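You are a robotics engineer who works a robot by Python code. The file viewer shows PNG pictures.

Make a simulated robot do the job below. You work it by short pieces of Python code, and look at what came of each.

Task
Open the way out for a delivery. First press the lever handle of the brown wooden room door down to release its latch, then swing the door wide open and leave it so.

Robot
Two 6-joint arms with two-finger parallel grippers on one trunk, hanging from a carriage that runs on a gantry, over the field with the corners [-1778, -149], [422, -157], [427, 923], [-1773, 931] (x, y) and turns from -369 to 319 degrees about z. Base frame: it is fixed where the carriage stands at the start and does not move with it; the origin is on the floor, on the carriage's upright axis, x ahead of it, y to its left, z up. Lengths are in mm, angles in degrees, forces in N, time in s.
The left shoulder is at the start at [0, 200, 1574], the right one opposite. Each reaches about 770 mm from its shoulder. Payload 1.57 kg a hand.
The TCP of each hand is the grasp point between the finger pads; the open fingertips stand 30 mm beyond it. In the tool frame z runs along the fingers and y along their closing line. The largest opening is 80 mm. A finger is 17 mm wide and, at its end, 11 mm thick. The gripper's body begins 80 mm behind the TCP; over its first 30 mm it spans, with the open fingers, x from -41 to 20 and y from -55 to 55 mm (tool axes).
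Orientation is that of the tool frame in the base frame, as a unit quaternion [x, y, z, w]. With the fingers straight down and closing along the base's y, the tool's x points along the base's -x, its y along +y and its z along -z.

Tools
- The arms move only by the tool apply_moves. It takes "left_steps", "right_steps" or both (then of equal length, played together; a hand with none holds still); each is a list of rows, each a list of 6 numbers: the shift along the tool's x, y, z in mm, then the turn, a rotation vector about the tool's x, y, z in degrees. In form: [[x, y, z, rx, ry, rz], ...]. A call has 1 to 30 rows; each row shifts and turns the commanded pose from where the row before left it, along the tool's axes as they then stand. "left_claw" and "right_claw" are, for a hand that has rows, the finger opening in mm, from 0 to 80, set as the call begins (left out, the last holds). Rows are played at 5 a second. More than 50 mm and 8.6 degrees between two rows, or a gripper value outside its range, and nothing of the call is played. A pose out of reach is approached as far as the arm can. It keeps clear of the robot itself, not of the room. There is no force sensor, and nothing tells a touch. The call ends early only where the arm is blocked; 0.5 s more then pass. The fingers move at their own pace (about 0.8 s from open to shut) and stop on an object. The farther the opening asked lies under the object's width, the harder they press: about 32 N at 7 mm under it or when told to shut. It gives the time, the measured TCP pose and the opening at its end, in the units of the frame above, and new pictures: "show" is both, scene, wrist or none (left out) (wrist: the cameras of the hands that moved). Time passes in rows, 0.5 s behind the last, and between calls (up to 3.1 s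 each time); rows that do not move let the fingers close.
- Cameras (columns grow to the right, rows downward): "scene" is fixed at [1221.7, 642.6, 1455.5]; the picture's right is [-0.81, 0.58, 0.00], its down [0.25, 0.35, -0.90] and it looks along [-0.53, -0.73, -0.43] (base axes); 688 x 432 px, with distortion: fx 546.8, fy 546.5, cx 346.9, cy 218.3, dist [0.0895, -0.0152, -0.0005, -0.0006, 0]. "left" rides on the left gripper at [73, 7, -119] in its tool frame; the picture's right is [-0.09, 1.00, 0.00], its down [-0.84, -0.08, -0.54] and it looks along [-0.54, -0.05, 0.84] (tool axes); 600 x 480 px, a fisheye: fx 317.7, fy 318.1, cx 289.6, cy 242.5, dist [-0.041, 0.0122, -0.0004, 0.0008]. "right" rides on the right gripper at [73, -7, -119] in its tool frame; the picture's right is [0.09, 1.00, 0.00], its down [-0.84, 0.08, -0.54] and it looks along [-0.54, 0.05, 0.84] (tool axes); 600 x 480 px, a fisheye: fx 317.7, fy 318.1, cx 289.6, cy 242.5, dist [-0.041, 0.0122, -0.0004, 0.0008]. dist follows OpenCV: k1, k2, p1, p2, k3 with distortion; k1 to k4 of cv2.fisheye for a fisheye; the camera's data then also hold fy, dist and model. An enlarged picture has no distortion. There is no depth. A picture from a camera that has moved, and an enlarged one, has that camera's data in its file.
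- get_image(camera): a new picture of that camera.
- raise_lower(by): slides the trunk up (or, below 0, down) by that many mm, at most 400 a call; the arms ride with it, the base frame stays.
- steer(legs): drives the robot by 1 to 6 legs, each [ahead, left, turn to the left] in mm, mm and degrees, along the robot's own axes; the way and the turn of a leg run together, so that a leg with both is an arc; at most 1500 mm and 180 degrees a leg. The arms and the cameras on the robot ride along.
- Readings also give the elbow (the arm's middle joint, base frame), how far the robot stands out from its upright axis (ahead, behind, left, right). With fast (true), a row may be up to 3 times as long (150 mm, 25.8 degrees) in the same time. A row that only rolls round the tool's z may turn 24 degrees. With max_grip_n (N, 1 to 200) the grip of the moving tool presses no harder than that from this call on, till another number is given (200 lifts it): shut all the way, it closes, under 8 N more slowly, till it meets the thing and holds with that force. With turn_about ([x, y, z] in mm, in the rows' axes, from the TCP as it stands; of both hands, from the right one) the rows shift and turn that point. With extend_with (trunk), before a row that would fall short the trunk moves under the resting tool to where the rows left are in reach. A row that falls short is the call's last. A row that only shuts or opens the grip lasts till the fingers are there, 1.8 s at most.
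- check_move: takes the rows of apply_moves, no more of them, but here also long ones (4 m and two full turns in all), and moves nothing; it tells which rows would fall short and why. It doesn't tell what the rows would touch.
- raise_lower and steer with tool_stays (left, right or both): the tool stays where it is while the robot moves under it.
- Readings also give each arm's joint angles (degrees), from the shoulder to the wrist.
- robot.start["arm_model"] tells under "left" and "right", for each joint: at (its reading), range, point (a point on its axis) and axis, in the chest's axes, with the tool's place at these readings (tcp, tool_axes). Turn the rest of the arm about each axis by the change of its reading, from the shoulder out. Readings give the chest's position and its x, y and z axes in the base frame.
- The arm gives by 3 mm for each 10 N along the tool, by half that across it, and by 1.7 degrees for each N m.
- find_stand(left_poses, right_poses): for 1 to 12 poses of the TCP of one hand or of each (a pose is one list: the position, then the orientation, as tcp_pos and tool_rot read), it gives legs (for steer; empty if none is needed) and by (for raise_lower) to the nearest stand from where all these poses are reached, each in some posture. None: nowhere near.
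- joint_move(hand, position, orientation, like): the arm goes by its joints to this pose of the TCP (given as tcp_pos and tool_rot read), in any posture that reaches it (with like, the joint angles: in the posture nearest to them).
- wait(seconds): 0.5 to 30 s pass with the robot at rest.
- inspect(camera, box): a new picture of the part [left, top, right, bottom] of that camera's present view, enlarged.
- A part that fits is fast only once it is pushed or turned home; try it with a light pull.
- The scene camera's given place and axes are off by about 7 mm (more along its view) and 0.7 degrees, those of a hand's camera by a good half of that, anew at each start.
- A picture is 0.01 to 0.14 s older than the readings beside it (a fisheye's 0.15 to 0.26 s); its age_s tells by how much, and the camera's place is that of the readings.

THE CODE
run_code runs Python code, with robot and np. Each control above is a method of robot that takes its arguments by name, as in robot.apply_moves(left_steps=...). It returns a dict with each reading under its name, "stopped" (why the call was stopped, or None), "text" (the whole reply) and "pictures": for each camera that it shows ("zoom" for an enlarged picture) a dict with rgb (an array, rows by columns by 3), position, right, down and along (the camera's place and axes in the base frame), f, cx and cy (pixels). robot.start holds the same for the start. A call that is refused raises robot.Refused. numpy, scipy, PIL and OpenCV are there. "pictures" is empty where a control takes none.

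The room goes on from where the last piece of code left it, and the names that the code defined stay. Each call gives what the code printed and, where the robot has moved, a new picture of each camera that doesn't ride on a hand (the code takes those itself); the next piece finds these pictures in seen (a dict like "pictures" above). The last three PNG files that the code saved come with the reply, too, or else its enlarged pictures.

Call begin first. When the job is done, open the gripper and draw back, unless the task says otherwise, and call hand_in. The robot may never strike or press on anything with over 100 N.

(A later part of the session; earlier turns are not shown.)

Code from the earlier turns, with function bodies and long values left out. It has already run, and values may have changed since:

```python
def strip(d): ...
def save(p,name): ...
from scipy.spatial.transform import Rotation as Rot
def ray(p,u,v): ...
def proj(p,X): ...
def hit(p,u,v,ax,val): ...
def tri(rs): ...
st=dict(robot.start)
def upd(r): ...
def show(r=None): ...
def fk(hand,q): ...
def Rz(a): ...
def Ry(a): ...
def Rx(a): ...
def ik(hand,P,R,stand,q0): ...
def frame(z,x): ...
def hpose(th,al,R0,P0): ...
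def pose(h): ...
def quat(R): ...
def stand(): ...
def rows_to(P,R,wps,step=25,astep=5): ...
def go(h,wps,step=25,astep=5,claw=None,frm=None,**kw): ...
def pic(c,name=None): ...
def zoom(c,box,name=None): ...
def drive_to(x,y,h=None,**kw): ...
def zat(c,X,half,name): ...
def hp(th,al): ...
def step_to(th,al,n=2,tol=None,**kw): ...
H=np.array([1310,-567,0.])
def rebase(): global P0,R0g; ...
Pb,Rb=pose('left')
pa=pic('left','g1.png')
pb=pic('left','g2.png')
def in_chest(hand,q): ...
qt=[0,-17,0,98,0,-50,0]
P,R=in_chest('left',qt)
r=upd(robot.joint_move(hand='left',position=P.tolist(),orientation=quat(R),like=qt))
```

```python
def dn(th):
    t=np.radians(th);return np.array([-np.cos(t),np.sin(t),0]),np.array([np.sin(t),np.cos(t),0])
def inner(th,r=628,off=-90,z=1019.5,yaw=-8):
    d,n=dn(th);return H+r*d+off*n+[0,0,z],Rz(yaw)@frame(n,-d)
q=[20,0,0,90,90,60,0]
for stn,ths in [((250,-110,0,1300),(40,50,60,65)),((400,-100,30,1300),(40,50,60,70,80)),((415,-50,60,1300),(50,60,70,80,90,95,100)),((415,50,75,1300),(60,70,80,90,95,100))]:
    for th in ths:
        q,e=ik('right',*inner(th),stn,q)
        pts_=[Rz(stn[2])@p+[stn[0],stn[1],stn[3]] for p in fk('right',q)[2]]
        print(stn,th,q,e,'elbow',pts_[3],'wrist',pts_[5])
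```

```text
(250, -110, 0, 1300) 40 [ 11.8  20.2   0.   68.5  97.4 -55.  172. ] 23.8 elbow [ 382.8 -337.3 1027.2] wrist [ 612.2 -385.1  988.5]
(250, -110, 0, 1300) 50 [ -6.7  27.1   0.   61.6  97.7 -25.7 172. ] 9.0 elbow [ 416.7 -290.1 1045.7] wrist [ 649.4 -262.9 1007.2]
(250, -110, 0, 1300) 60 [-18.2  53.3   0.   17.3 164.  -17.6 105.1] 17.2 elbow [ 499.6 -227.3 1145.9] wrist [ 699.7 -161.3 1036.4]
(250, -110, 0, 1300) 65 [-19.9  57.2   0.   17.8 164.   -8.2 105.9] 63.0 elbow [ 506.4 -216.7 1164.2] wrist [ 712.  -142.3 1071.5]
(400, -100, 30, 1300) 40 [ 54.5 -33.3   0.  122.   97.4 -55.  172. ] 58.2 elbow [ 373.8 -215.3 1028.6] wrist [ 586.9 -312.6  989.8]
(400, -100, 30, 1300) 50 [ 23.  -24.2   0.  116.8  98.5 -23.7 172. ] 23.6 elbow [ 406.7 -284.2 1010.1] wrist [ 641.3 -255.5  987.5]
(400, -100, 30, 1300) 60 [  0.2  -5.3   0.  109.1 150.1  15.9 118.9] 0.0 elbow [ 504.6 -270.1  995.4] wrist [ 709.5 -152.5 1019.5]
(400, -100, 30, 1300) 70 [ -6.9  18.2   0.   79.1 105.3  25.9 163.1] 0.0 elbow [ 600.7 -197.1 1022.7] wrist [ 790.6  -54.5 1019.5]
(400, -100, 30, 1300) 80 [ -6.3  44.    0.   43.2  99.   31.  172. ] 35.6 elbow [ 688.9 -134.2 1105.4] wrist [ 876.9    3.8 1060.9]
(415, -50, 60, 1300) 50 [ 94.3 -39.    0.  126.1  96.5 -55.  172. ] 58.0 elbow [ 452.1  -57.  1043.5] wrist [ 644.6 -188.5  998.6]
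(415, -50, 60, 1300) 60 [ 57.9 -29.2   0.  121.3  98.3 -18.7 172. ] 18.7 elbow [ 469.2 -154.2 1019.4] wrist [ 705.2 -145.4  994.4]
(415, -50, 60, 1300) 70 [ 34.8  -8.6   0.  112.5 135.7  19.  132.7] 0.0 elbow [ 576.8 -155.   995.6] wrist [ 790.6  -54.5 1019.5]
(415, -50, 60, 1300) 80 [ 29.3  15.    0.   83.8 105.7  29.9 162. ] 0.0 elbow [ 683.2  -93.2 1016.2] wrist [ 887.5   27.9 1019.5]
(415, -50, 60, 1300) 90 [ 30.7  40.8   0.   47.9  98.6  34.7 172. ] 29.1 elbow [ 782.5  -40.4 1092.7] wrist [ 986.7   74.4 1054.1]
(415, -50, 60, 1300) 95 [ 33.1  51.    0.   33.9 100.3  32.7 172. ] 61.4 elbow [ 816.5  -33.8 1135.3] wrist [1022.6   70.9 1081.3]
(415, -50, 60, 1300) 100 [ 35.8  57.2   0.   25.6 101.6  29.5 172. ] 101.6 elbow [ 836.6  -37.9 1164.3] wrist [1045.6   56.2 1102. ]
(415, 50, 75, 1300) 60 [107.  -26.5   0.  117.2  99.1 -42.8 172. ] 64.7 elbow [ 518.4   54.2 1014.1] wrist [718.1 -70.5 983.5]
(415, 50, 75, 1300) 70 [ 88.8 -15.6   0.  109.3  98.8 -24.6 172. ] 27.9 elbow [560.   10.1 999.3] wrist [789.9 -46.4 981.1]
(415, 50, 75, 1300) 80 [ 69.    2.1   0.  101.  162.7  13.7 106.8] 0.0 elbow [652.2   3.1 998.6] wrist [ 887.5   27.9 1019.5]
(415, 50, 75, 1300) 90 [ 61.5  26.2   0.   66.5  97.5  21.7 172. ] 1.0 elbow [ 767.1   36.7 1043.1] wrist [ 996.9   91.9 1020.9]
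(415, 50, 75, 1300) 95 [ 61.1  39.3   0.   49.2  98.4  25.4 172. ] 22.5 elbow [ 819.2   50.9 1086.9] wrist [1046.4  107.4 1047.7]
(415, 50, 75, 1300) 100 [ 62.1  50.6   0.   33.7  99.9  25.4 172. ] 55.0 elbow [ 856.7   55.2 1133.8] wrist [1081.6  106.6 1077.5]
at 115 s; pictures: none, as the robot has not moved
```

```python
for stn,ths in [((300,-50,0,1370),(40,50,55,60,65)),((350,0,20,1370),(40,50,60,65,70)),((415,100,30,1350),(45,50,60,70,75,80)),((415,200,50,1330),(55,60,70,80,85,90)),((415,230,70,1300),(60,70,80,90,95,100))]:
    q=[20,0,0,90,-80,60,0]
    for th in ths:
        q,e=ik('right',*inner(th,yaw=0),stn,q)
        pts_=[Rz(stn[2])@p+[stn[0],stn[1],stn[3]] for p in fk('right',q)[2]]
        d,n=dn(th);E=H+785*d
        print(stn,th,q,e,'sh',pts_[1][:2],'elbow',pts_[3],'wrist',pts_[5],'edge',E[:2])
```

```text
(300, -50, 0, 1370) 40 [ 25.4  20.5   0.   58.3 -87.1  75.7 -11.6] 0.0 sh [ 300.  -249.6] elbow [ 424.1 -308.5 1098. ] wrist [ 626.5 -404.7 1019.5] edge [708.7 -62.4]
(300, -50, 0, 1370) 50 [  6.1  22.    0.   55.9 -78.5  47.3 -16.7] 0.0 sh [ 300.  -249.6] elbow [ 443.5 -264.8 1101.7] wrist [ 665.1 -288.5 1019.5] edge [805.4  34.3]
(300, -50, 0, 1370) 55 [ -2.4  29.6   0.   42.7 -64.5  36.7 -30.7] 0.0 sh [ 300.  -249.6] elbow [ 478.3 -242.1 1123. ] wrist [ 691.8 -233.3 1019.5] edge [859.7  76. ]
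(300, -50, 0, 1370) 60 [ -9.6  44.9   0.   14.4 -36.4  34.8 -59.3] 9.3 sh [ 300.  -249.6] elbow [ 534.  -210.1 1178.9] wrist [ 716.4 -179.5 1029.9] edge [917.5 112.8]
(300, -50, 0, 1370) 65 [-15.1  49.    0.   14.4 -22.5  22.6 -70. ] 40.3 sh [ 300.  -249.6] elbow [ 541.7 -184.2 1196.4] wrist [ 730.1 -133.2 1061.1] edge [978.2 144.5]
(350, 0, 20, 1370) 40 [ 66.2   6.9   0.   78.1 -90.5  96.2  -5. ] 0.0 sh [ 418.3 -187.6] elbow [ 466.5 -237.7 1073.4] wrist [ 626.5 -404.7 1019.5] edge [708.7 -62.4]
(350, 0, 20, 1370) 50 [ 42.2   0.1   0.   86.4 -88.2  62.3  -4. ] 0.0 sh [ 418.3 -187.6] elbow [ 449.8 -200.4 1067.2] wrist [ 665.1 -288.5 1019.5] edge [805.4  34.3]
(350, 0, 20, 1370) 60 [ 18.7   7.8   0.   76.9 -80.4  29.1 -10.9] 0.0 sh [ 418.3 -187.6] elbow [ 492.3 -185.9 1074.4] wrist [ 723.2 -180.7 1019.5] edge [917.5 112.8]
(350, 0, 20, 1370) 65 [ 10.6  16.6   0.   64.4 -60.7  17.9 -30.6] 0.0 sh [ 418.3 -187.6] elbow [ 535.2 -168.1 1089.3] wrist [ 759.1 -131.  1019.5] edge [978.2 144.5]
(350, 0, 20, 1370) 70 [  4.9  30.5   0.   41.  -15.1  19.1 -75.7] 0.0 sh [ 418.3 -187.6] elbow [ 594.2 -140.  1125.9] wrist [ 799.2  -84.7 1019.5] edge [1041.5  170.7]
(415, 100, 30, 1350) 45 [ 94.8   6.3   0.   83.8 -90.  109.8   0.1] 0.0 sh [514.8 -72.9] elbow [ 543.1 -133.  1052.6] wrist [ 643.3 -345.7 1019.5] edge [754.9 -11.9]
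(415, 100, 30, 1350) 50 [ 85.1  -1.2   0.   92.8 -89.9  95.1   1.6] 0.0 sh [514.8 -72.9] elbow [ 530.2  -94.9 1046.5] wrist [ 665.1 -288.5 1019.5] edge [805.4  34.3]
(415, 100, 30, 1350) 60 [ 57.3  -6.6   0.   98.4 -91.2  57.4   2.2] 0.0 sh [514.8 -72.9] elbow [ 513.6  -72.2 1045.3] wrist [ 723.2 -180.7 1019.5] edge [917.5 112.8]
(415, 100, 30, 1350) 70 [ 32.4   3.    0.   87.9 -92.1  22.4   2.3] 0.0 sh [514.8 -72.9] elbow [ 563.9  -74.9 1049.3] wrist [ 799.2  -84.7 1019.5] edge [1041.5  170.7]
(415, 100, 30, 1350) 75 [ 24.6  12.1   0.   76.  -78.7   9.8 -11.4] 0.0 sh [514.8 -72.9] elbow [ 610.4  -63.8 1060.8] wrist [ 843.2  -42.  1019.5] edge [1106.8  191.3]
(415, 100, 30, 1350) 80 [ 19.5  24.2   0.   57.2   3.2   8.6 -93.2] 0.0 sh [514.8 -72.9] elbow [ 667.   -44.7 1087.6] wrist [ 890.7   -3.3 1019.5] edge [1173.7  206.1]
(415, 200, 50, 1330) 55 [107.   11.1   0.   82.3 -89.8  93.1   3.3] 62.1 sh [567.9  71.7] elbow [ 617.4   -4.5 1039.2] wrist [ 746.3 -203.  1019.5] edge [859.7  76. ]
(415, 200, 50, 1330) 60 [107.    4.8   0.   90.5 -90.3  86.9   5.3] 7.1 sh [567.9  71.7] elbow [ 599.9   22.6 1031. ] wrist [ 729.  -176.4 1019.5] edge [917.5 112.8]
(415, 200, 50, 1330) 70 [ 84.1   1.6   0.   94.4 -94.3  54.3   7.4] 0.0 sh [567.9  71.7] elbow [ 602.7   48.2 1028.2] wrist [ 799.2  -84.7 1019.5] edge [1041.5  170.7]
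(415, 200, 50, 1330) 80 [ 63.1  11.9   0.   81.2 -97.   23.3   7.7] 0.0 sh [567.9  71.7] elbow [ 660.4   50.3 1040.5] wrist [ 890.7   -3.3 1019.5] edge [1173.7  206.1]
(415, 200, 50, 1330) 85 [ 56.2  21.5   0.   66.7 -80.9  11.3  -9.3] 0.0 sh [567.9  71.7] elbow [ 708.9   56.4 1060.3] wrist [ 941.5   31.1 1019.5] edge [1241.6  215. ]
(415, 200, 50, 1330) 90 [ 51.5  36.2   0.   40.7  -6.4  13.2 -83.8] 0.0 sh [567.9  71.7] elbow [ 773.7   66.5 1105.3] wrist [ 995.    60.9 1019.5] edge [1310.  218.]
(415, 230, 70, 1300) 60 [ 107.   -12.1    0.   115.7   71.3  -36.9 -157. ] 166.1 sh [602.6 161.7] elbow [577.8 180.4 996.9] wrist [ 766.6   38.2 1019.6] edge [917.5 112.8]
(415, 230, 70, 1300) 70 [ 107.     0.1    0.   103.3   77.1  -47.1 -161.5] 64.4 sh [602.6 161.7] elbow [629.8 141.3 997.2] wrist [ 818.6   -1.  1019.5] edge [1041.5  170.7]
(415, 230, 70, 1300) 80 [  99.8   11.8    0.    88.4   77.9  -40.9 -164.2] 0.0 sh [602.6 161.7] elbow [ 684.9  114.6 1010.4] wrist [ 890.8   -3.3 1019.5] edge [1173.7  206.1]
(415, 230, 70, 1300) 90 [  84.4   27.4    0.    64.4   82.2  -14.5 -172. ] 0.7 sh [602.6 161.7] elbow [ 766.2  119.8 1046.4] wrist [ 994.8   61.1 1020.5] edge [1310.  218.]
(415, 230, 70, 1300) 95 [  79.3   38.8    0.    48.2   81.9   -3.9 -172. ] 15.1 sh [602.6 161.7] elbow [ 815.5  126.9 1084.9] wrist [1045.5   89.2 1039.4] edge [1378.4  215. ]
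(415, 230, 70, 1300) 100 [  76.5   56.3    0.    14.4   11.3   15.5 -100.7] 35.2 sh [602.6 161.7] elbow [ 871.3  131.2 1159.7] wrist [1080.7  107.3 1050.4] edge [1446.3  206.1]
at 115 s; pictures: none, as the robot has not moved
```

```python
Pl,Rl=inner(40,r=628+90,off=-90-120,yaw=0)
stA=(350,0,20,1355)
q,e=ik('right',Pl,Rl,stA,[60,0,0,90,-90,90,0]);print(Pl,q,e,[Rz(20)@p+[350,0,1355] for p in fk('right',q)[2]][3:6])
assert e<1
P,R=in_chest('right',q)
r=upd(robot.joint_move(hand='right',position=P.tolist(),orientation=quat(R),like=q.tolist()));print(r['stopped'],st['right_joint angles'])
upd(robot.steer(legs=[[0,0,20.3]]))
drive_to(170,30)
upd(robot.wait(seconds=.5));pic('right','r0.png');show()
```

```text
[ 625.  -266.3 1019.5] [ 91.6  -6.3   0.   96.9 -89.6 115.    0.7] 39.9 [array([ 418.3, -187.4, 1050.3]), array([ 442.2, -259.2, 1017.7]), array([ 492.7, -410.8, 1019.4])]
Traceback (most recent call last):
  File "code26", line 4, in <module>
    assert e<1
           ^^^
AssertionError
at 115 s; pictures: none, as the robot has not moved
```

```python
stA=(220,-40,10,1355)
q,e=ik('right',Pl,Rl,stA,[60,0,0,90,-90,90,0]);print(Pl,q,e,[Rz(10)@p+[220,-40,1355] for p in fk('right',q)[2]][3:6])
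assert e<1
P,R=in_chest('right',q)
r=upd(robot.joint_move(hand='right',position=P.tolist(),orientation=quat(R),like=q.tolist()));print(r['stopped'],st['right_joint angles'])
upd(robot.steer(legs=[[0,0,10.3]]))
drive_to(150,10)
upd(robot.wait(seconds=.5));pic('right','r0.png');show()
```

```text
[ 625.  -266.3 1019.5] [ 51.8   6.8   0.   82.  -90.   91.8  -1.3] 0.0 [array([ 305.9, -282.4, 1058.2]), array([ 361.4, -332.1, 1023.1]), array([ 480.4, -438.8, 1019.5])]
None [51.7, 6.7, 0.0, 82.0, -90.0, 91.7, -1.1]
robot [152.2, 8.7, 9.5] None
stopped None
clock 122.9
left_tcp_pos [400.1, 251.6, 790.9]
left_tool_rot [-0.084, 0.96, 0.023, 0.267]
left_grip_width 76.1
left_joint angles [0.1, -17.3, 0.0, 98.1, -0.1, -49.8, 0.5]
left_elbow [59.9, 196.6, 1054.9]
right_tcp_pos [553.9, -220.7, 1016.9]
right_tool_rot [-0.663, 0.246, -0.244, 0.664]
right_grip_width 80.3
right_joint angles [51.8, 6.7, 0.0, 82.0, -90.0, 91.7, -1.1]
robot x, y, heading [152.2, 8.4, 9.5]
chest position [152.7, 8.5, 1352.7]
trunk travel left (down, up) [-352.0, 284.0]
stands out [388.0, 109.0, 263.0, 487.0]
at 123 s; pictures: scene, r0.png
```

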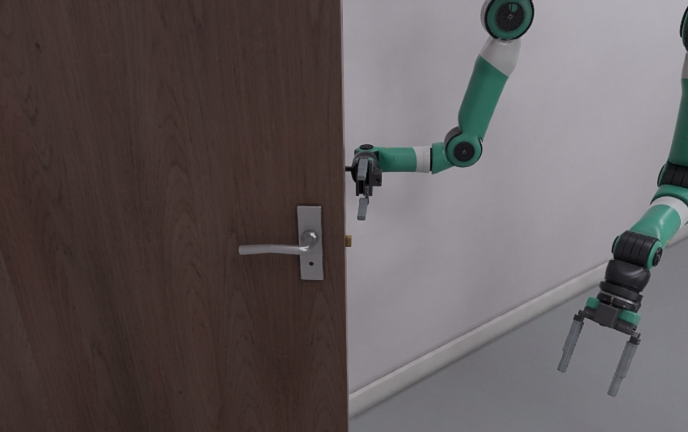

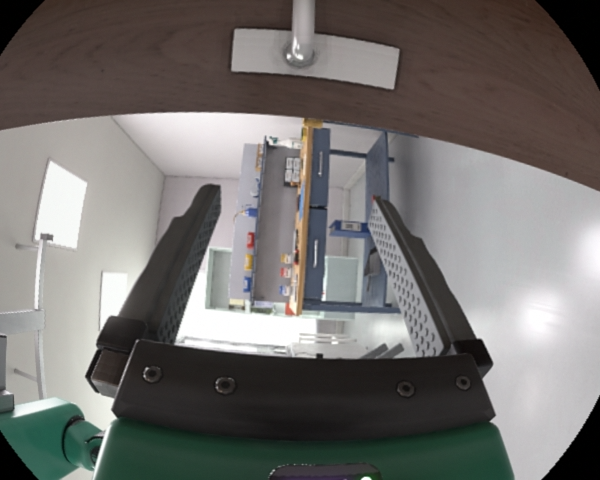

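```python
drive_to(250,-35)
upd(robot.wait(seconds=.5))
Pl,Rl=inner(40,r=628+30,off=-90-90,yaw=0)
for dz in (-45,45): print(ik('right',Pl+[0,0,dz],Rl,stand(),st['right_joint angles']))
go('right',[(Pl+[0,0,-45],Rl)],step=20)
Xl=inner(40,r=665)[0]
ZI=zat('right',Xl,135,'zi.png')
go('right',[(Pl+[0,0,45],Rl)],step=20)
ZJ=zat('right',Xl,135,'zj.png')
```

```text
robot [247.6, -37.0, 9.6] None
(array([ 49.9,  19.3,   0. ,  53.1, -90.1,  90.2, -17.6]), 0.0)
(array([ 49.9,  14.5,   0. ,  82.9, -90. ,  90.2,   7.4]), 0.0)
right at [ 691.  -282.2  976.1] err [ 0.8 -0.3  1.6] rot err [ 0.2  0.2 -0.1] grip 80.3 q [49.8, 19.3, 0.0, 53.2, -89.9, 90.0, -17.3]
right at [ 690.6 -281.  1064.9] err [0.4 0.9 0.4] rot err [0.2 0.2 0.2] grip 80.3 q [49.8, 14.7, 0.0, 82.3, -89.9, 90.4, 7.2]
at 128 s; pictures: scene, zi.png, zj.png
```

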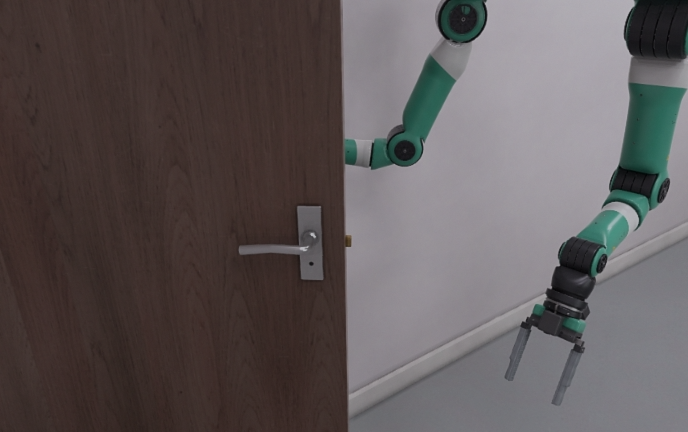

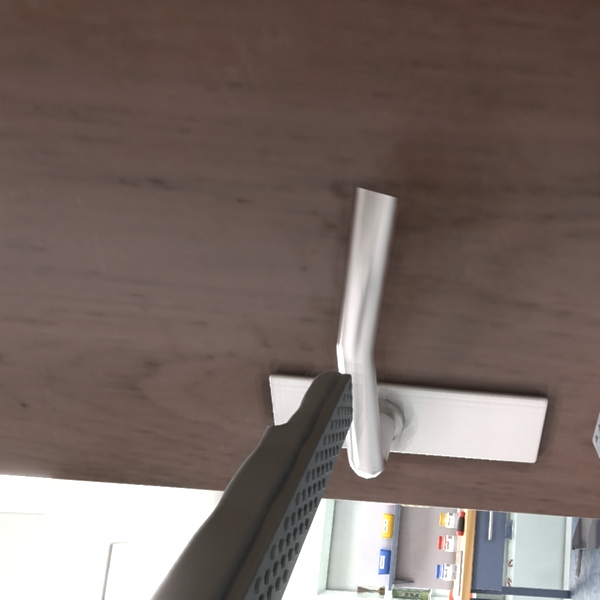

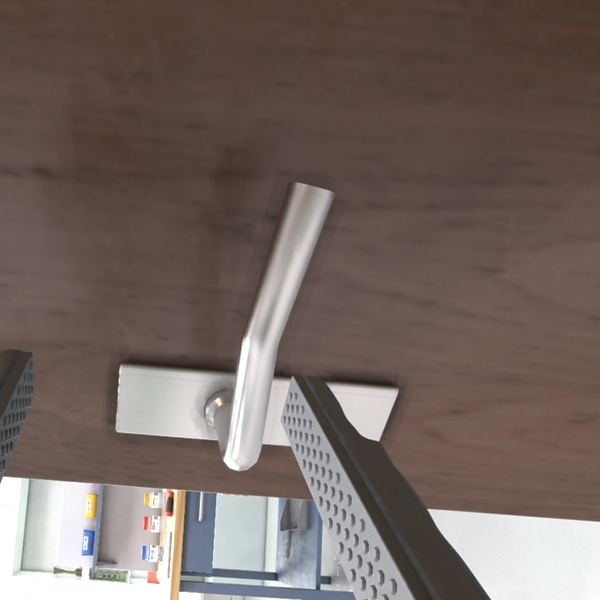

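```python
o={'tip':[(377,193),(314,187)],'bend':[(355,345),(261,340)],'elbow':[(366,460),(241,455)],'c1':[(270,375),(120,364)],'c2':[(548,398),(398,388)]}
d,n=dn(40);I={}
for k,v in o.items():
    X,e=tri([ray(ZI,*v[0]),ray(ZJ,*v[1])]);I[k]=X
    print(k,X,e,'r',round((X-H)@d,1),'off',round((X-H)@n,1))
P,R=pose('right')
for sx in(-8.5,8.5):
    for sy in(-40,40): print(sx,sy,proj(ZJ,P+R@[sx,sy,30]))
```

```text
tip [ 787.4 -255.2 1010.7] [0.1, 0.1] r 600.7 off -97.0
bend [ 742.8 -224.6 1018.9] [0.5, 0.5] r 654.6 off -102.3
elbow [ 702.2 -186.7 1015.9] [0.8, 0.8] r 710.0 off -99.4
c1 [ 748.2 -155.7 1074.4] [0.3, 0.3] r 694.8 off -46.1
c2 [ 747.9 -155.3  926.3] [0.3, 0.3] r 695.2 off -45.9
-8.5 -40 [ 15.2 406. ]
-8.5 40 [260.8 425.6]
8.5 -40 [ 12.6 356.6]
8.5 40 [272.2 378.5]
at 128 s; pictures: none, as the robot has not moved
```

```python
Pi,Ri=inner(40,r=626,off=-96,z=1020,yaw=0);Ri=Ri@Rz(7)
go('right',[(Pi-70*n,Ri)],step=20)
upd(robot.wait(seconds=.5))
go('right',[(Pi,Ri)],step=15,claw=60)
upd(robot.wait(seconds=.6))
p=pic('right','r0.png');print(pose('right')[0],proj(p,pose('right')[0]))
```

```text
right at [ 723.2 -294.7 1019.8] err [-0.6 -2.9 -0.2] rot err [-0.1 -0.3 -0. ] grip 80.3 q [48.1, 23.7, 0.0, 57.2, -89.7, 88.5, -2.4]
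right at [ 767.8 -236.5 1018.8] err [-0.9  1.7 -1.2] rot err [-0.2 -0.  -0.1] grip 60.2 q [37.1, 24.8, 0.0, 55.6, -87.9, 77.7, -3.1]
[ 768.1 -236.4 1018.9] [286.1 235.3]
at 132 s; pictures: scene, r0.png
```

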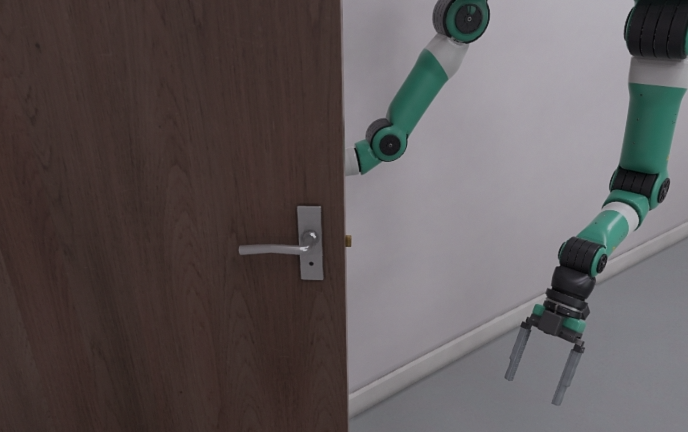

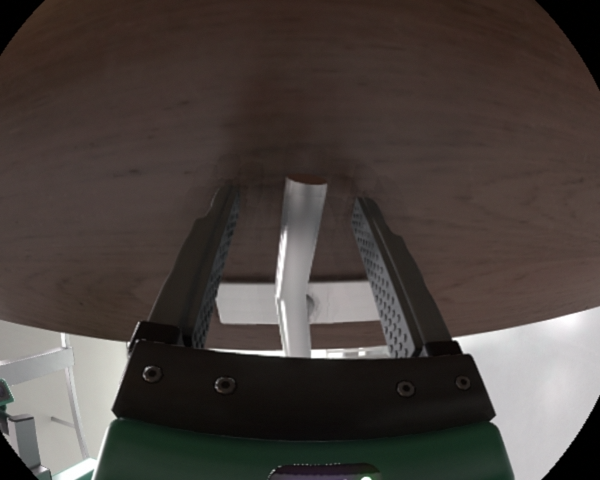

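```python
r=upd(robot.apply_moves(right_steps=[[0]*6]*6,right_claw=0,max_grip_n=32))
upd(robot.wait(seconds=.5));print(pose('right')[0],st['right_grip_width'])
th_now=40
def rebaseR():
    global Pr0,Rr0
    P,R=pose('right');Pr0=H+Rz(th_now)@(P-H);Rr0=Rz(th_now)@R;print('rebased',Pr0)
def rp(th): return H+Rz(-th)@(Pr0-H),Rz(-th)@Rr0
def swing(th,n=6):
    global th_now
    wps=[rp(th_now+(th-th_now)*i/n) for i in range(1,n+1)]
    r=upd(robot.apply_moves(right_steps=rows_to(*rp(th_now),wps,45,8)))
    th_now=th
    upd(robot.wait(seconds=.5))
    P,R=pose('right');Pc,Rc=rp(th);e=Rc.T@(P-Pc)
    print(th,'P',P,'err tool',e,'rot',np.degrees(Rot.from_matrix(Rc.T@R).as_rotvec()),'grip',st['right_grip_width'],r['stopped'],st['right_joint angles'])
    return np.linalg.norm(e)<6 and not r['stopped']
rebaseR()
for th in (42,47,52):
    if not swing(th): break
pic('right','r0.png');
```

```text
[ 768.1 -236.4 1019.2] 15.7
rebased [ 682.4 -662.1 1019.2]
42 P [ 779.3 -216.9 1020.3] err tool [-1.2 -1.   0.1] rot [-0.2 -0.   0.1] grip 15.7 None [33.5, 23.5, 0.0, 58.0, -87.6, 72.1, -1.1]
47 P [ 812.2 -171.8 1020.7] err tool [-1.1 -1.4  0.5] rot [-0.  -0.   0.2] grip 15.7 None [24.1, 23.1, 0.0, 58.7, -85.0, 57.9, -2.0]
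52 P [ 847.2 -131.6 1020.1] err tool [-0.5 -0.8 -1.6] rot [ 0.2 -0.3  0.2] grip 16.3 None [15.4, 26.7, 0.0, 52.2, -78.6, 45.1, -8.2]
at 141 s; pictures: scene, r0.png
```

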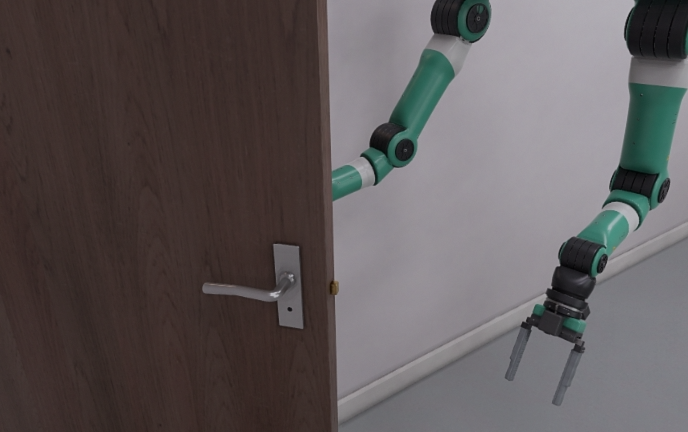

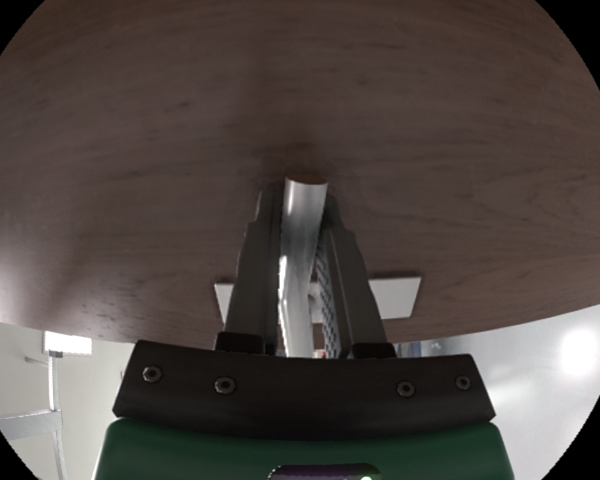

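```python
def shift(x,y,dh):
    Pb,Rb=pose('right')
    if dh:
        r=upd(robot.steer(legs=[[0,0,dh]],tool_stays='right'));print(r['stopped'],pose('right')[0]-Pb)
    drive_to(x,y,tool_stays='right')
    upd(robot.wait(seconds=.5));P,R=pose('right');print(P-Pb,np.degrees(Rot.from_matrix(R@Rb.T).as_rotvec()),st['right_grip_width'],st['right_joint angles'])
    assert np.linalg.norm(P-Pb)<9
    rebaseR()
shift(405,80,20)
pic('right','r0.png')
for th in (58,64,70):
    if not swing(th,n=7): break
pic('right','r1.png');pic('left','g1.png');show()
```

```text
None [1.4 2.3 0.6]
robot [400.5, 77.8, 29.7] None
[1.  2.  0.7] [0.2 0.4 0.2] 15.7 [75.2, -4.9, 0.0, 96.2, -90.3, 83.9, 9.3]
rebased [ 681.  -661.6 1020.8]
58 P [ 894.9  -84.7 1020.4] err tool [ 0.   0.4 -1.8] rot [0.1 0.1 0. ] grip 15.7 None [57.6, -7.2, 0.0, 98.3, -90.6, 60.2, 9.4]
64 P [ 949.   -42.7 1018.6] err tool [-0.2  2.2 -0. ] rot [0.  0.  0.3] grip 15.7 None [40.5, -3.6, 0.0, 94.7, -91.5, 37.1, 10.3]
70 P [1002.1   -9.5 1018.8] err tool [ 0.1  2.  -4. ] rot [0.1 0.1 0.2] grip 15.7 None [27.9, 4.4, 0.0, 85.5, -90.2, 18.5, 8.5]
stopped None
clock 156.7
left_tcp_pos [550.7, 391.3, 790.8]
left_tool_rot [-0.251, 0.93, 0.068, 0.258]
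left_grip_width 76.1
left_joint angles [0.1, -17.3, 0.0, 98.1, -0.1, -49.8, 0.5]
left_elbow [252.3, 223.7, 1054.8]
right_tcp_pos [1002.1, -9.5, 1018.8]
right_tool_rot [-0.55, 0.445, -0.361, 0.608]
right_grip_width 15.7
right_joint angles [27.9, 4.4, 0.0, 85.5, -90.2, 18.5, 8.5]
robot x, y, heading [400.4, 77.7, 29.7]
chest position [402.2, 76.5, 1351.9]
trunk travel left (down, up) [-352.0, 284.0]
stands out [511.0, 109.0, 262.0, 446.0]
at 157 s; pictures: scene, r0.png, r1.png, g1.png
```

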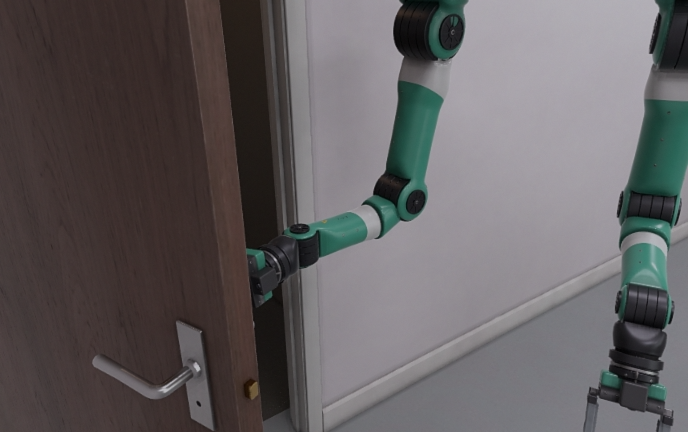

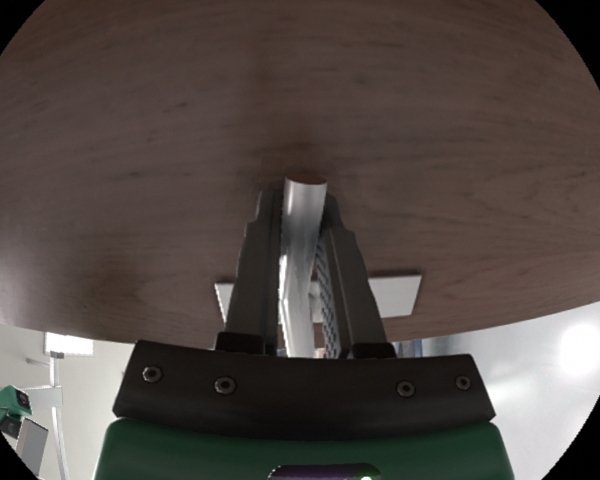

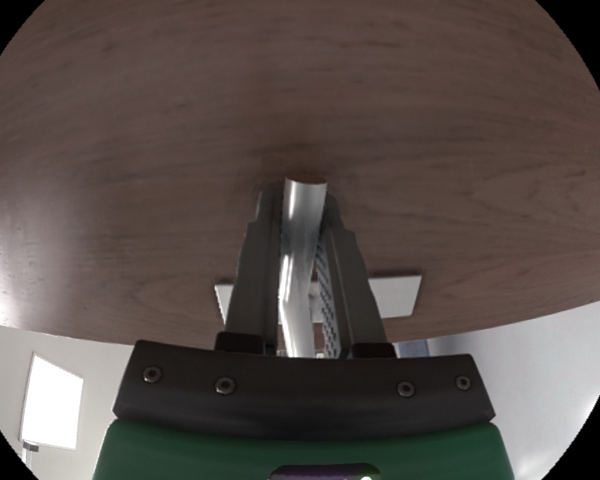

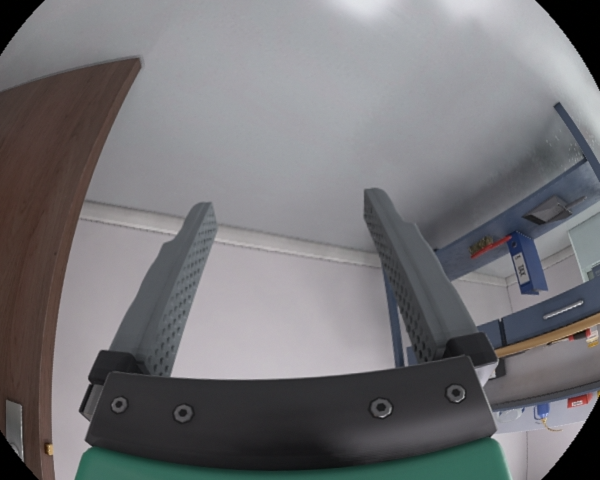

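```python
shift(415,220,22)
q=st['right_joint angles']
for th in (75,80,85,88,90,92):
    q,e=ik('right',*rp(th),stand(),q);print(th,q,e)
for th in (74,78,81,83):
    if not swing(th,n=5): break
pic('right','r1.png');
```

```text
None [-0.2  0.   0.2]
robot [416.7, 221.6, 51.5] None
[-0.8 -1.2  0.9] [0.1 0.  0.7] 15.7 [92.3, 3.8, 0.0, 86.3, -90.2, 61.8, 8.6]
rebased [ 681.7 -666.8 1019.7]
75 [ 80.5   5.8   0.   83.6 -89.4  45.    7.4] 0.0
80 [ 70.4  11.3   0.   76.2 -85.7  29.9   3.4] 0.0
85 [ 62.6  20.1   0.   63.  -68.8  18.3 -13.9] 0.0
88 [ 59.   27.6   0.   50.4 -41.8  15.8 -41. ] 0.0
90 [ 57.   34.7   0.   37.3 -20.1  19.  -62.5] 0.0
92 [ 55.2  46.4   0.   14.4  -5.6  28.5 -76.8] 4.9
74 P [1040.2    8.5 1020. ] err tool [ 0.7 -0.4 -0.9] rot [ 0.1  0.1 -0.1] grip 15.7 None [82.8, 5.1, 0.0, 84.7, -89.8, 48.2, 8.1]
78 P [1080.1   26.3 1020. ] err tool [ 0.1 -0.3 -1.7] rot [ 0. -0. -0.] grip 15.7 None [74.3, 8.7, 0.0, 80.0, -87.9, 35.8, 5.7]
81 P [1113.4   38.5 1021. ] err tool [-0.6 -1.2  0.4] rot [ 0.2 -0.  -0.3] grip 15.7 None [68.7, 12.9, 0.0, 74.1, -83.9, 27.4, 1.5]
83 P [1132.8   44.4 1020.4] err tool [-0.2 -0.7 -1.5] rot [ 0.1 -0.1 -0.1] grip 15.7 None [65.6, 16.1, 0.0, 69.5, -79.5, 22.7, -3.1]
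at 172 s; pictures: scene, r1.png
```

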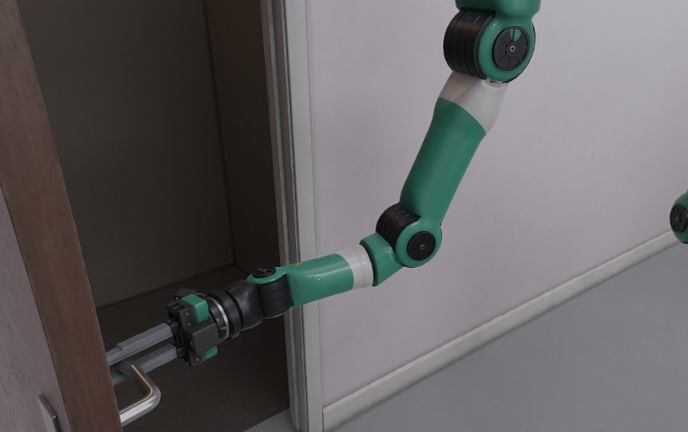

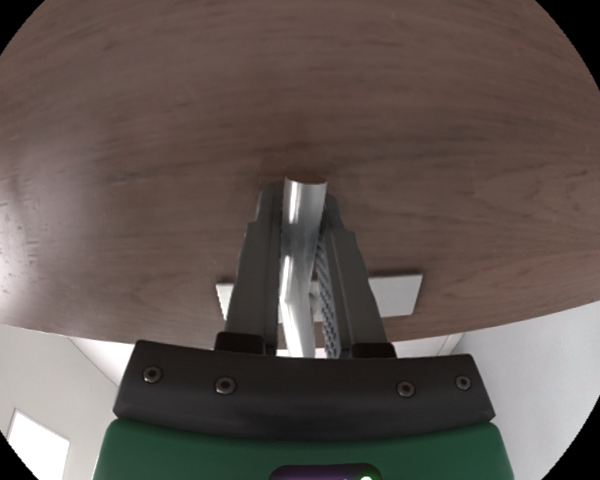

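```python
for th in range(84,91):
    if not swing(th,n=3): break
pic('right','r1.png');pic('left','g1.png');
```

```text
84 P [1144.3   47.6 1020.2] err tool [-0.3 -0.5 -0.7] rot [ 0.2 -0.1 -0.1] grip 15.7 None [64.1, 18.2, 0.0, 66.2, -74.3, 20.4, -8.3]
85 P [1153.8   50.7 1019.4] err tool [-0.6  0.4 -1.9] rot [ 0.2 -0.3 -0. ] grip 15.7 None [62.8, 20.1, 0.0, 63.2, -69.5, 18.7, -13.3]
86 P [1166.6   53.6 1019.3] err tool [-0.7  0.5  0.1] rot [ 0.2 -0.1 -0.1] grip 15.7 None [61.4, 22.7, 0.0, 59.0, -61.3, 17.1, -21.5]
87 P [1177.8   56.  1019.7] err tool [-0.7  0.1  0.4] rot [ 0.4 -0.2  0.1] grip 15.7 None [60.2, 25.2, 0.0, 54.7, -51.3, 16.4, -31.5]
88 P [1187.8   57.3 1019.7] err tool [ 0.1 -0.  -0.5] rot [ 0.2 -0.1  0.1] grip 15.7 None [59.1, 28.0, 0.0, 49.8, -41.1, 16.4, -41.7]
89 P [1199.1   61.3 1020.4] err tool [-1.9 -0.4 -0.1] rot [0.2 0.1 0.1] grip 15.7 None [57.9, 31.2, 0.0, 44.0, -29.7, 17.1, -53.0]
90 P [1210.8   63.  1021. ] err tool [-1.8 -1.   0.6] rot [ 0.3  0.  -0.2] grip 15.7 None [56.9, 35.3, 0.0, 36.1, -18.8, 19.9, -64.0]
at 183 s; pictures: scene, r1.png, g1.png
```

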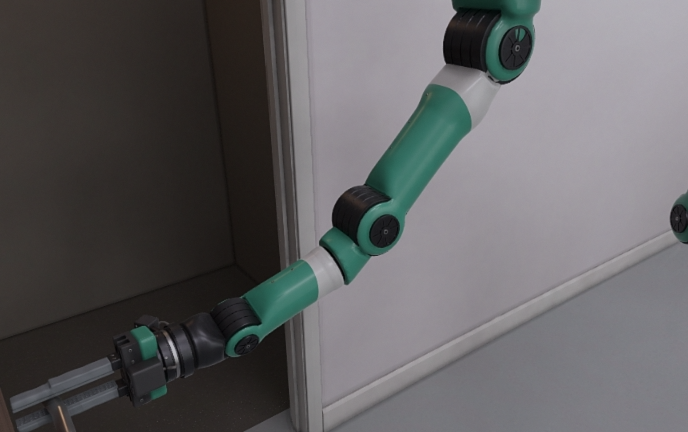

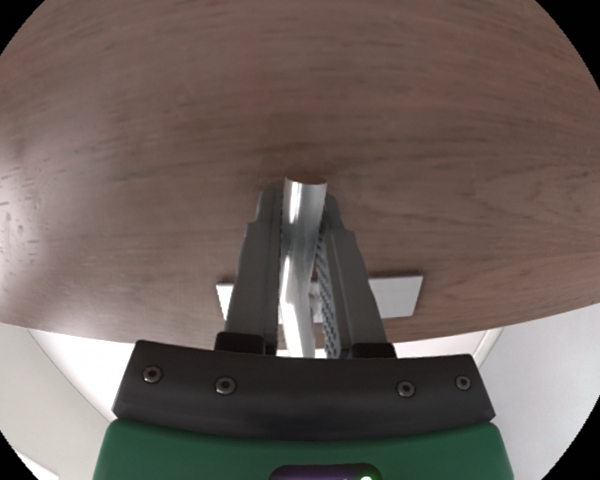

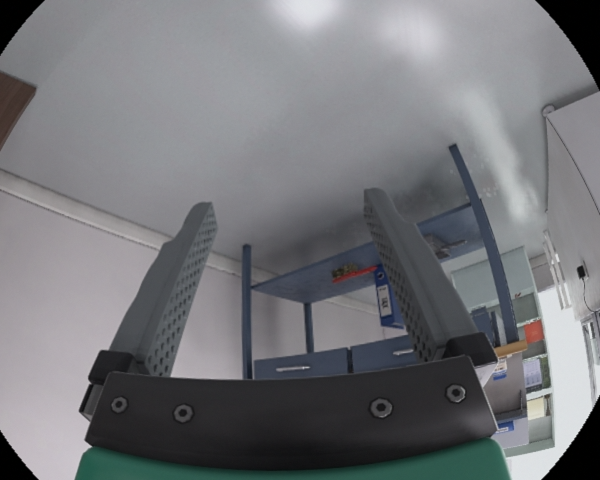

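```python
Pb,Rb=pose('right')
x,y,h,zc=stand();q=st['right_joint angles']
for th in (90,91,92,93):
    q,e=ik('right',*rp(th),(x,y,h+20,zc),q);print(th,q,e)
r=upd(robot.steer(legs=[[0,0,20]],tool_stays='right'));upd(robot.wait(seconds=.5));print(r['stopped'],pose('right')[0]-Pb,st['right_joint angles'])
rebaseR()
for th in (91,92,93):
    if not swing(th,n=3): break
pic('right','r1.png');
```

```text
90 [ 86.5  27.3   0.   51.3 -55.4  19.5 -27.9] 0.0
91 [ 85.3  30.2   0.   46.2 -46.2  19.3 -37.2] 0.0
92 [ 84.2  33.6   0.   39.8 -35.9  20.2 -47.4] 0.0
93 [ 83.2  38.2   0.   30.7 -25.4  23.1 -58.1] 0.0
None [ 0.  -0.6 -2.7] [86.4, 27.7, 0.0, 50.3, -54.7, 20.3, -28.2]
rebased [ 680.6 -666.2 1018.3]
91 P [1221.2   62.8 1019.5] err tool [ 1.  -1.4 -0.6] rot [ 0.   0.  -0.2] grip 15.7 None [85.2, 30.5, 0.0, 45.3, -45.5, 20.2, -37.6]
92 P [1231.5   66.5 1020.1] err tool [-1.3 -1.6 -1.3] rot [-0.1  0.1 -0.5] grip 15.7 None [84.1, 33.6, 0.0, 39.6, -36.4, 20.7, -46.9]
93 P [1242.9   67.4 1020.5] err tool [-1.  -2.1 -1. ] rot [ 0.1 -0.  -0.3] grip 15.7 None [83.1, 38.6, 0.0, 29.7, -25.7, 24.0, -57.7]
at 191 s; pictures: scene, r1.png
```

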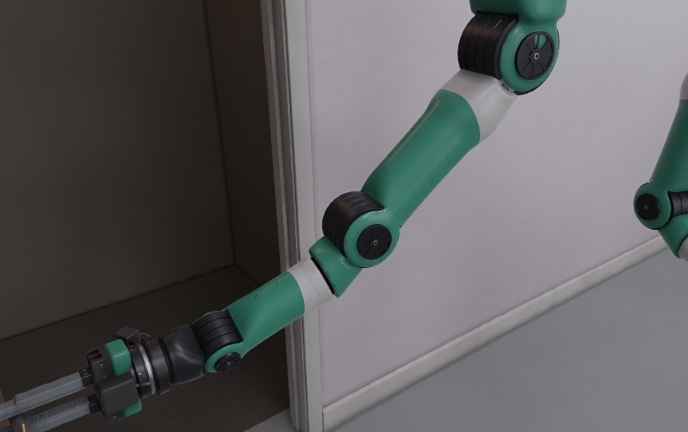

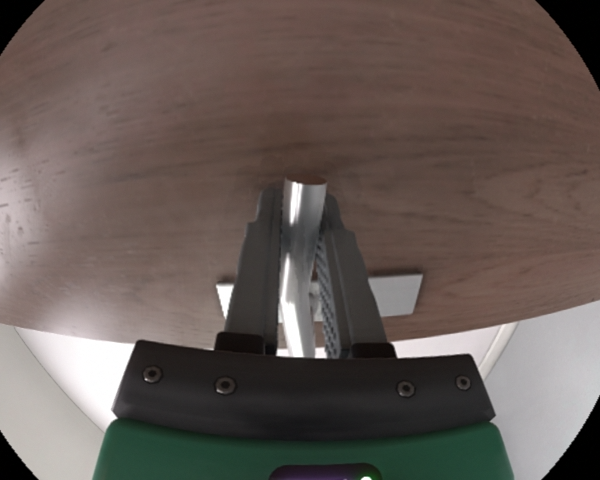

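```python
r=upd(robot.apply_moves(right_steps=[[0]*6]*5,right_claw=80))
upd(robot.wait(seconds=1));pic('right','r0.png');print(st['right_grip_width'])
drive_to(250,221)
upd(robot.wait(seconds=1));pa=pic('right','r1.png')
upd(robot.wait(seconds=8));pb=pic('right','r2.png')
print(np.abs(pa['rgb'].astype(float)-pb['rgb']).mean());show()
```

```text
79.5
robot [250.4, 225.9, 71.4] None
3.010488425925926
stopped None
clock 204.6
left_tcp_pos [151.8, 555.6, 790.0]
left_tool_rot [-0.564, 0.781, 0.155, 0.218]
left_grip_width 76.1
left_joint angles [0.1, -17.3, 0.0, 98.1, -0.1, -49.8, 0.5]
left_elbow [43.4, 228.9, 1053.8]
right_tcp_pos [1075.3, 61.9, 1020.5]
right_tool_rot [-0.452, 0.543, -0.47, 0.529]
right_grip_width 79.5
right_joint angles [83.0, 39.2, 0.0, 28.4, -24.7, 24.5, -58.6]
robot x, y, heading [251.9, 224.4, 71.4]
chest position [249.2, 222.5, 1353.9]
trunk travel left (down, up) [-352.0, 284.0]
stands out [308.0, 109.0, 263.0, 867.0]
at 205 s; pictures: scene, r0.png, r1.png, r2.png
```

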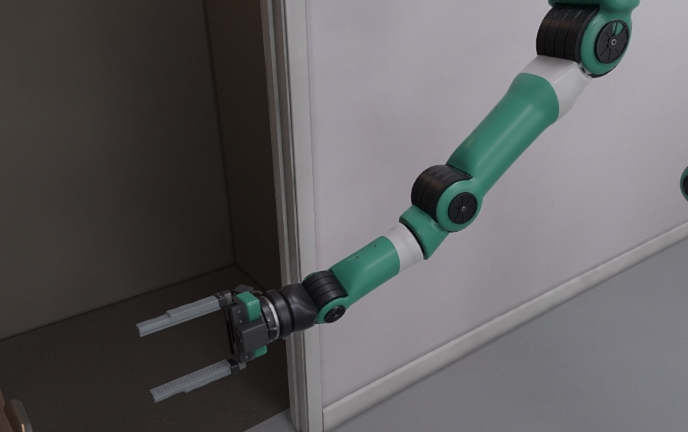

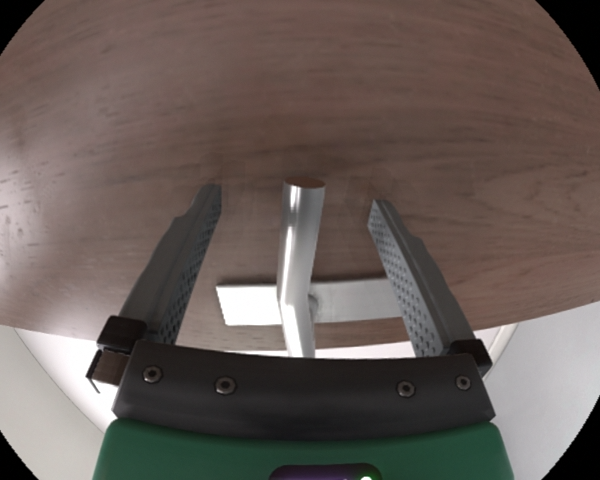

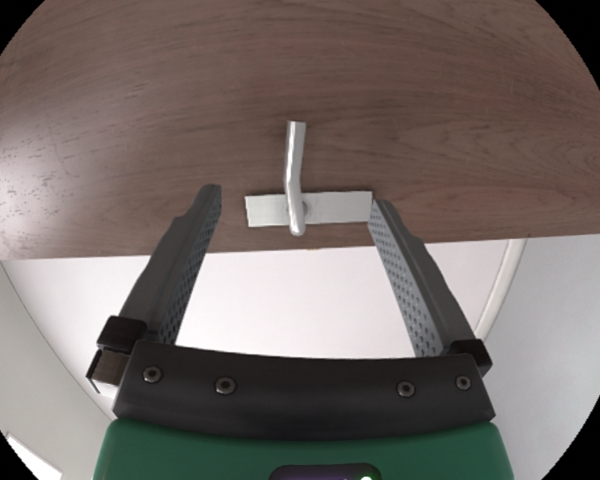

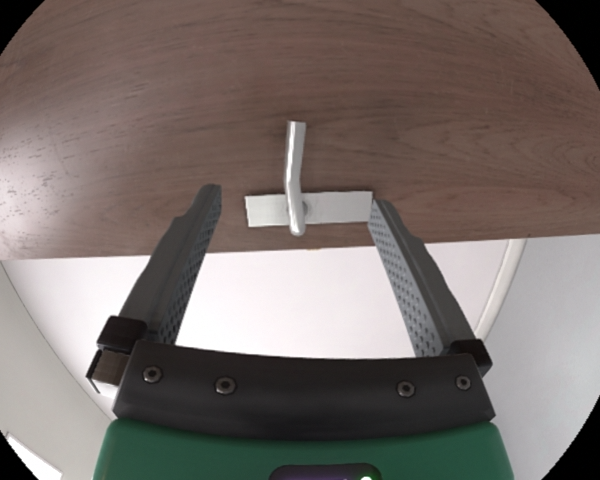

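```python
drive_to(0,230)
P,R=in_chest('right',qt)
try:
    r=upd(robot.joint_move(hand='right',position=P.tolist(),orientation=quat(R),like=qt));print(r['stopped'])
except robot.Refused as ex: print('refused',ex)
upd(robot.raise_lower(by=200))
upd(robot.steer(legs=[[0,0,-85]]))
upd(robot.wait(seconds=1));pl=pic('left','g1.png');pr=pic('right','r1.png');show()
for th in (93,):
    d,n=dn(th)
    for r_ in (0,780): print(r_,proj(pl,H+r_*d-44*n+[0,0,8]),proj(pr,H+r_*d-44*n+[0,0,8]))
```

```text
robot [-0.8, 227.3, 71.2] None
None
stopped None
clock 218.0
left_tcp_pos [326.7, 350.3, 989.0]
left_tool_rot [0.114, 0.957, -0.033, 0.265]
left_grip_width 76.1
left_joint angles [0.1, -17.3, 0.0, 98.5, -0.1, -50.1, 0.5]
left_elbow [-9.0, 433.9, 1251.9]
right_tcp_pos [230.0, -37.4, 991.5]
right_tool_rot [0.118, 0.957, -0.033, 0.264]
right_grip_width 79.5
right_joint angles [0.1, -17.0, 0.0, 98.5, 0.0, -50.6, 0.0]
robot x, y, heading [-1.3, 220.3, -14.2]
chest position [0.8, 224.6, 1550.6]
trunk travel left (down, up) [-551.0, 85.0]
stands out [310.0, 110.0, 263.0, 263.0]
0 [175.2 180.5] [231.4 163. ]
780 [316.8 145.9] [385.4 158.7]
at 218 s; pictures: scene, g1.png, r1.png
```

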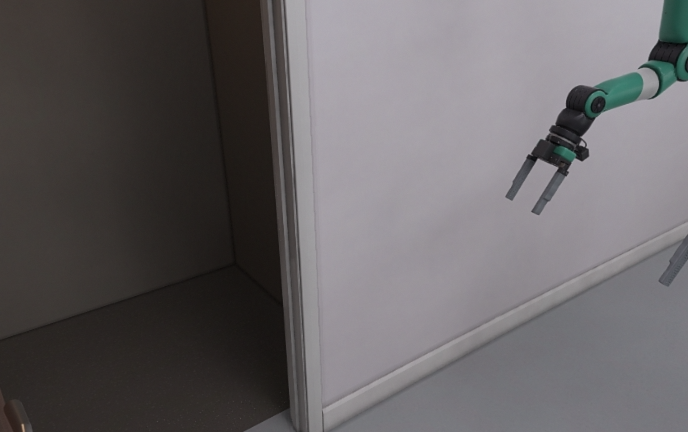

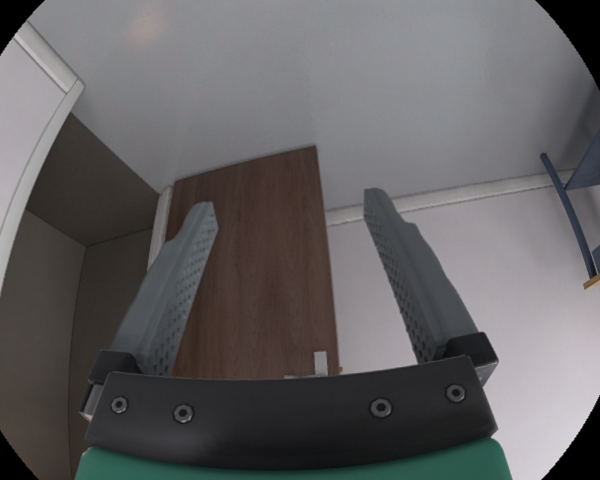

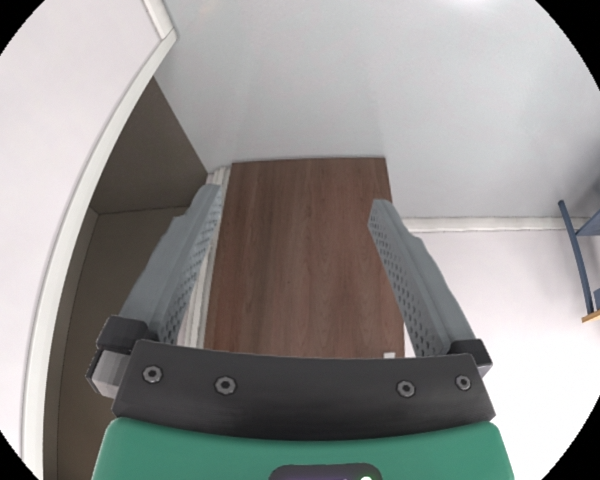

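Request:
hand_in()

```text
Handed in.
```

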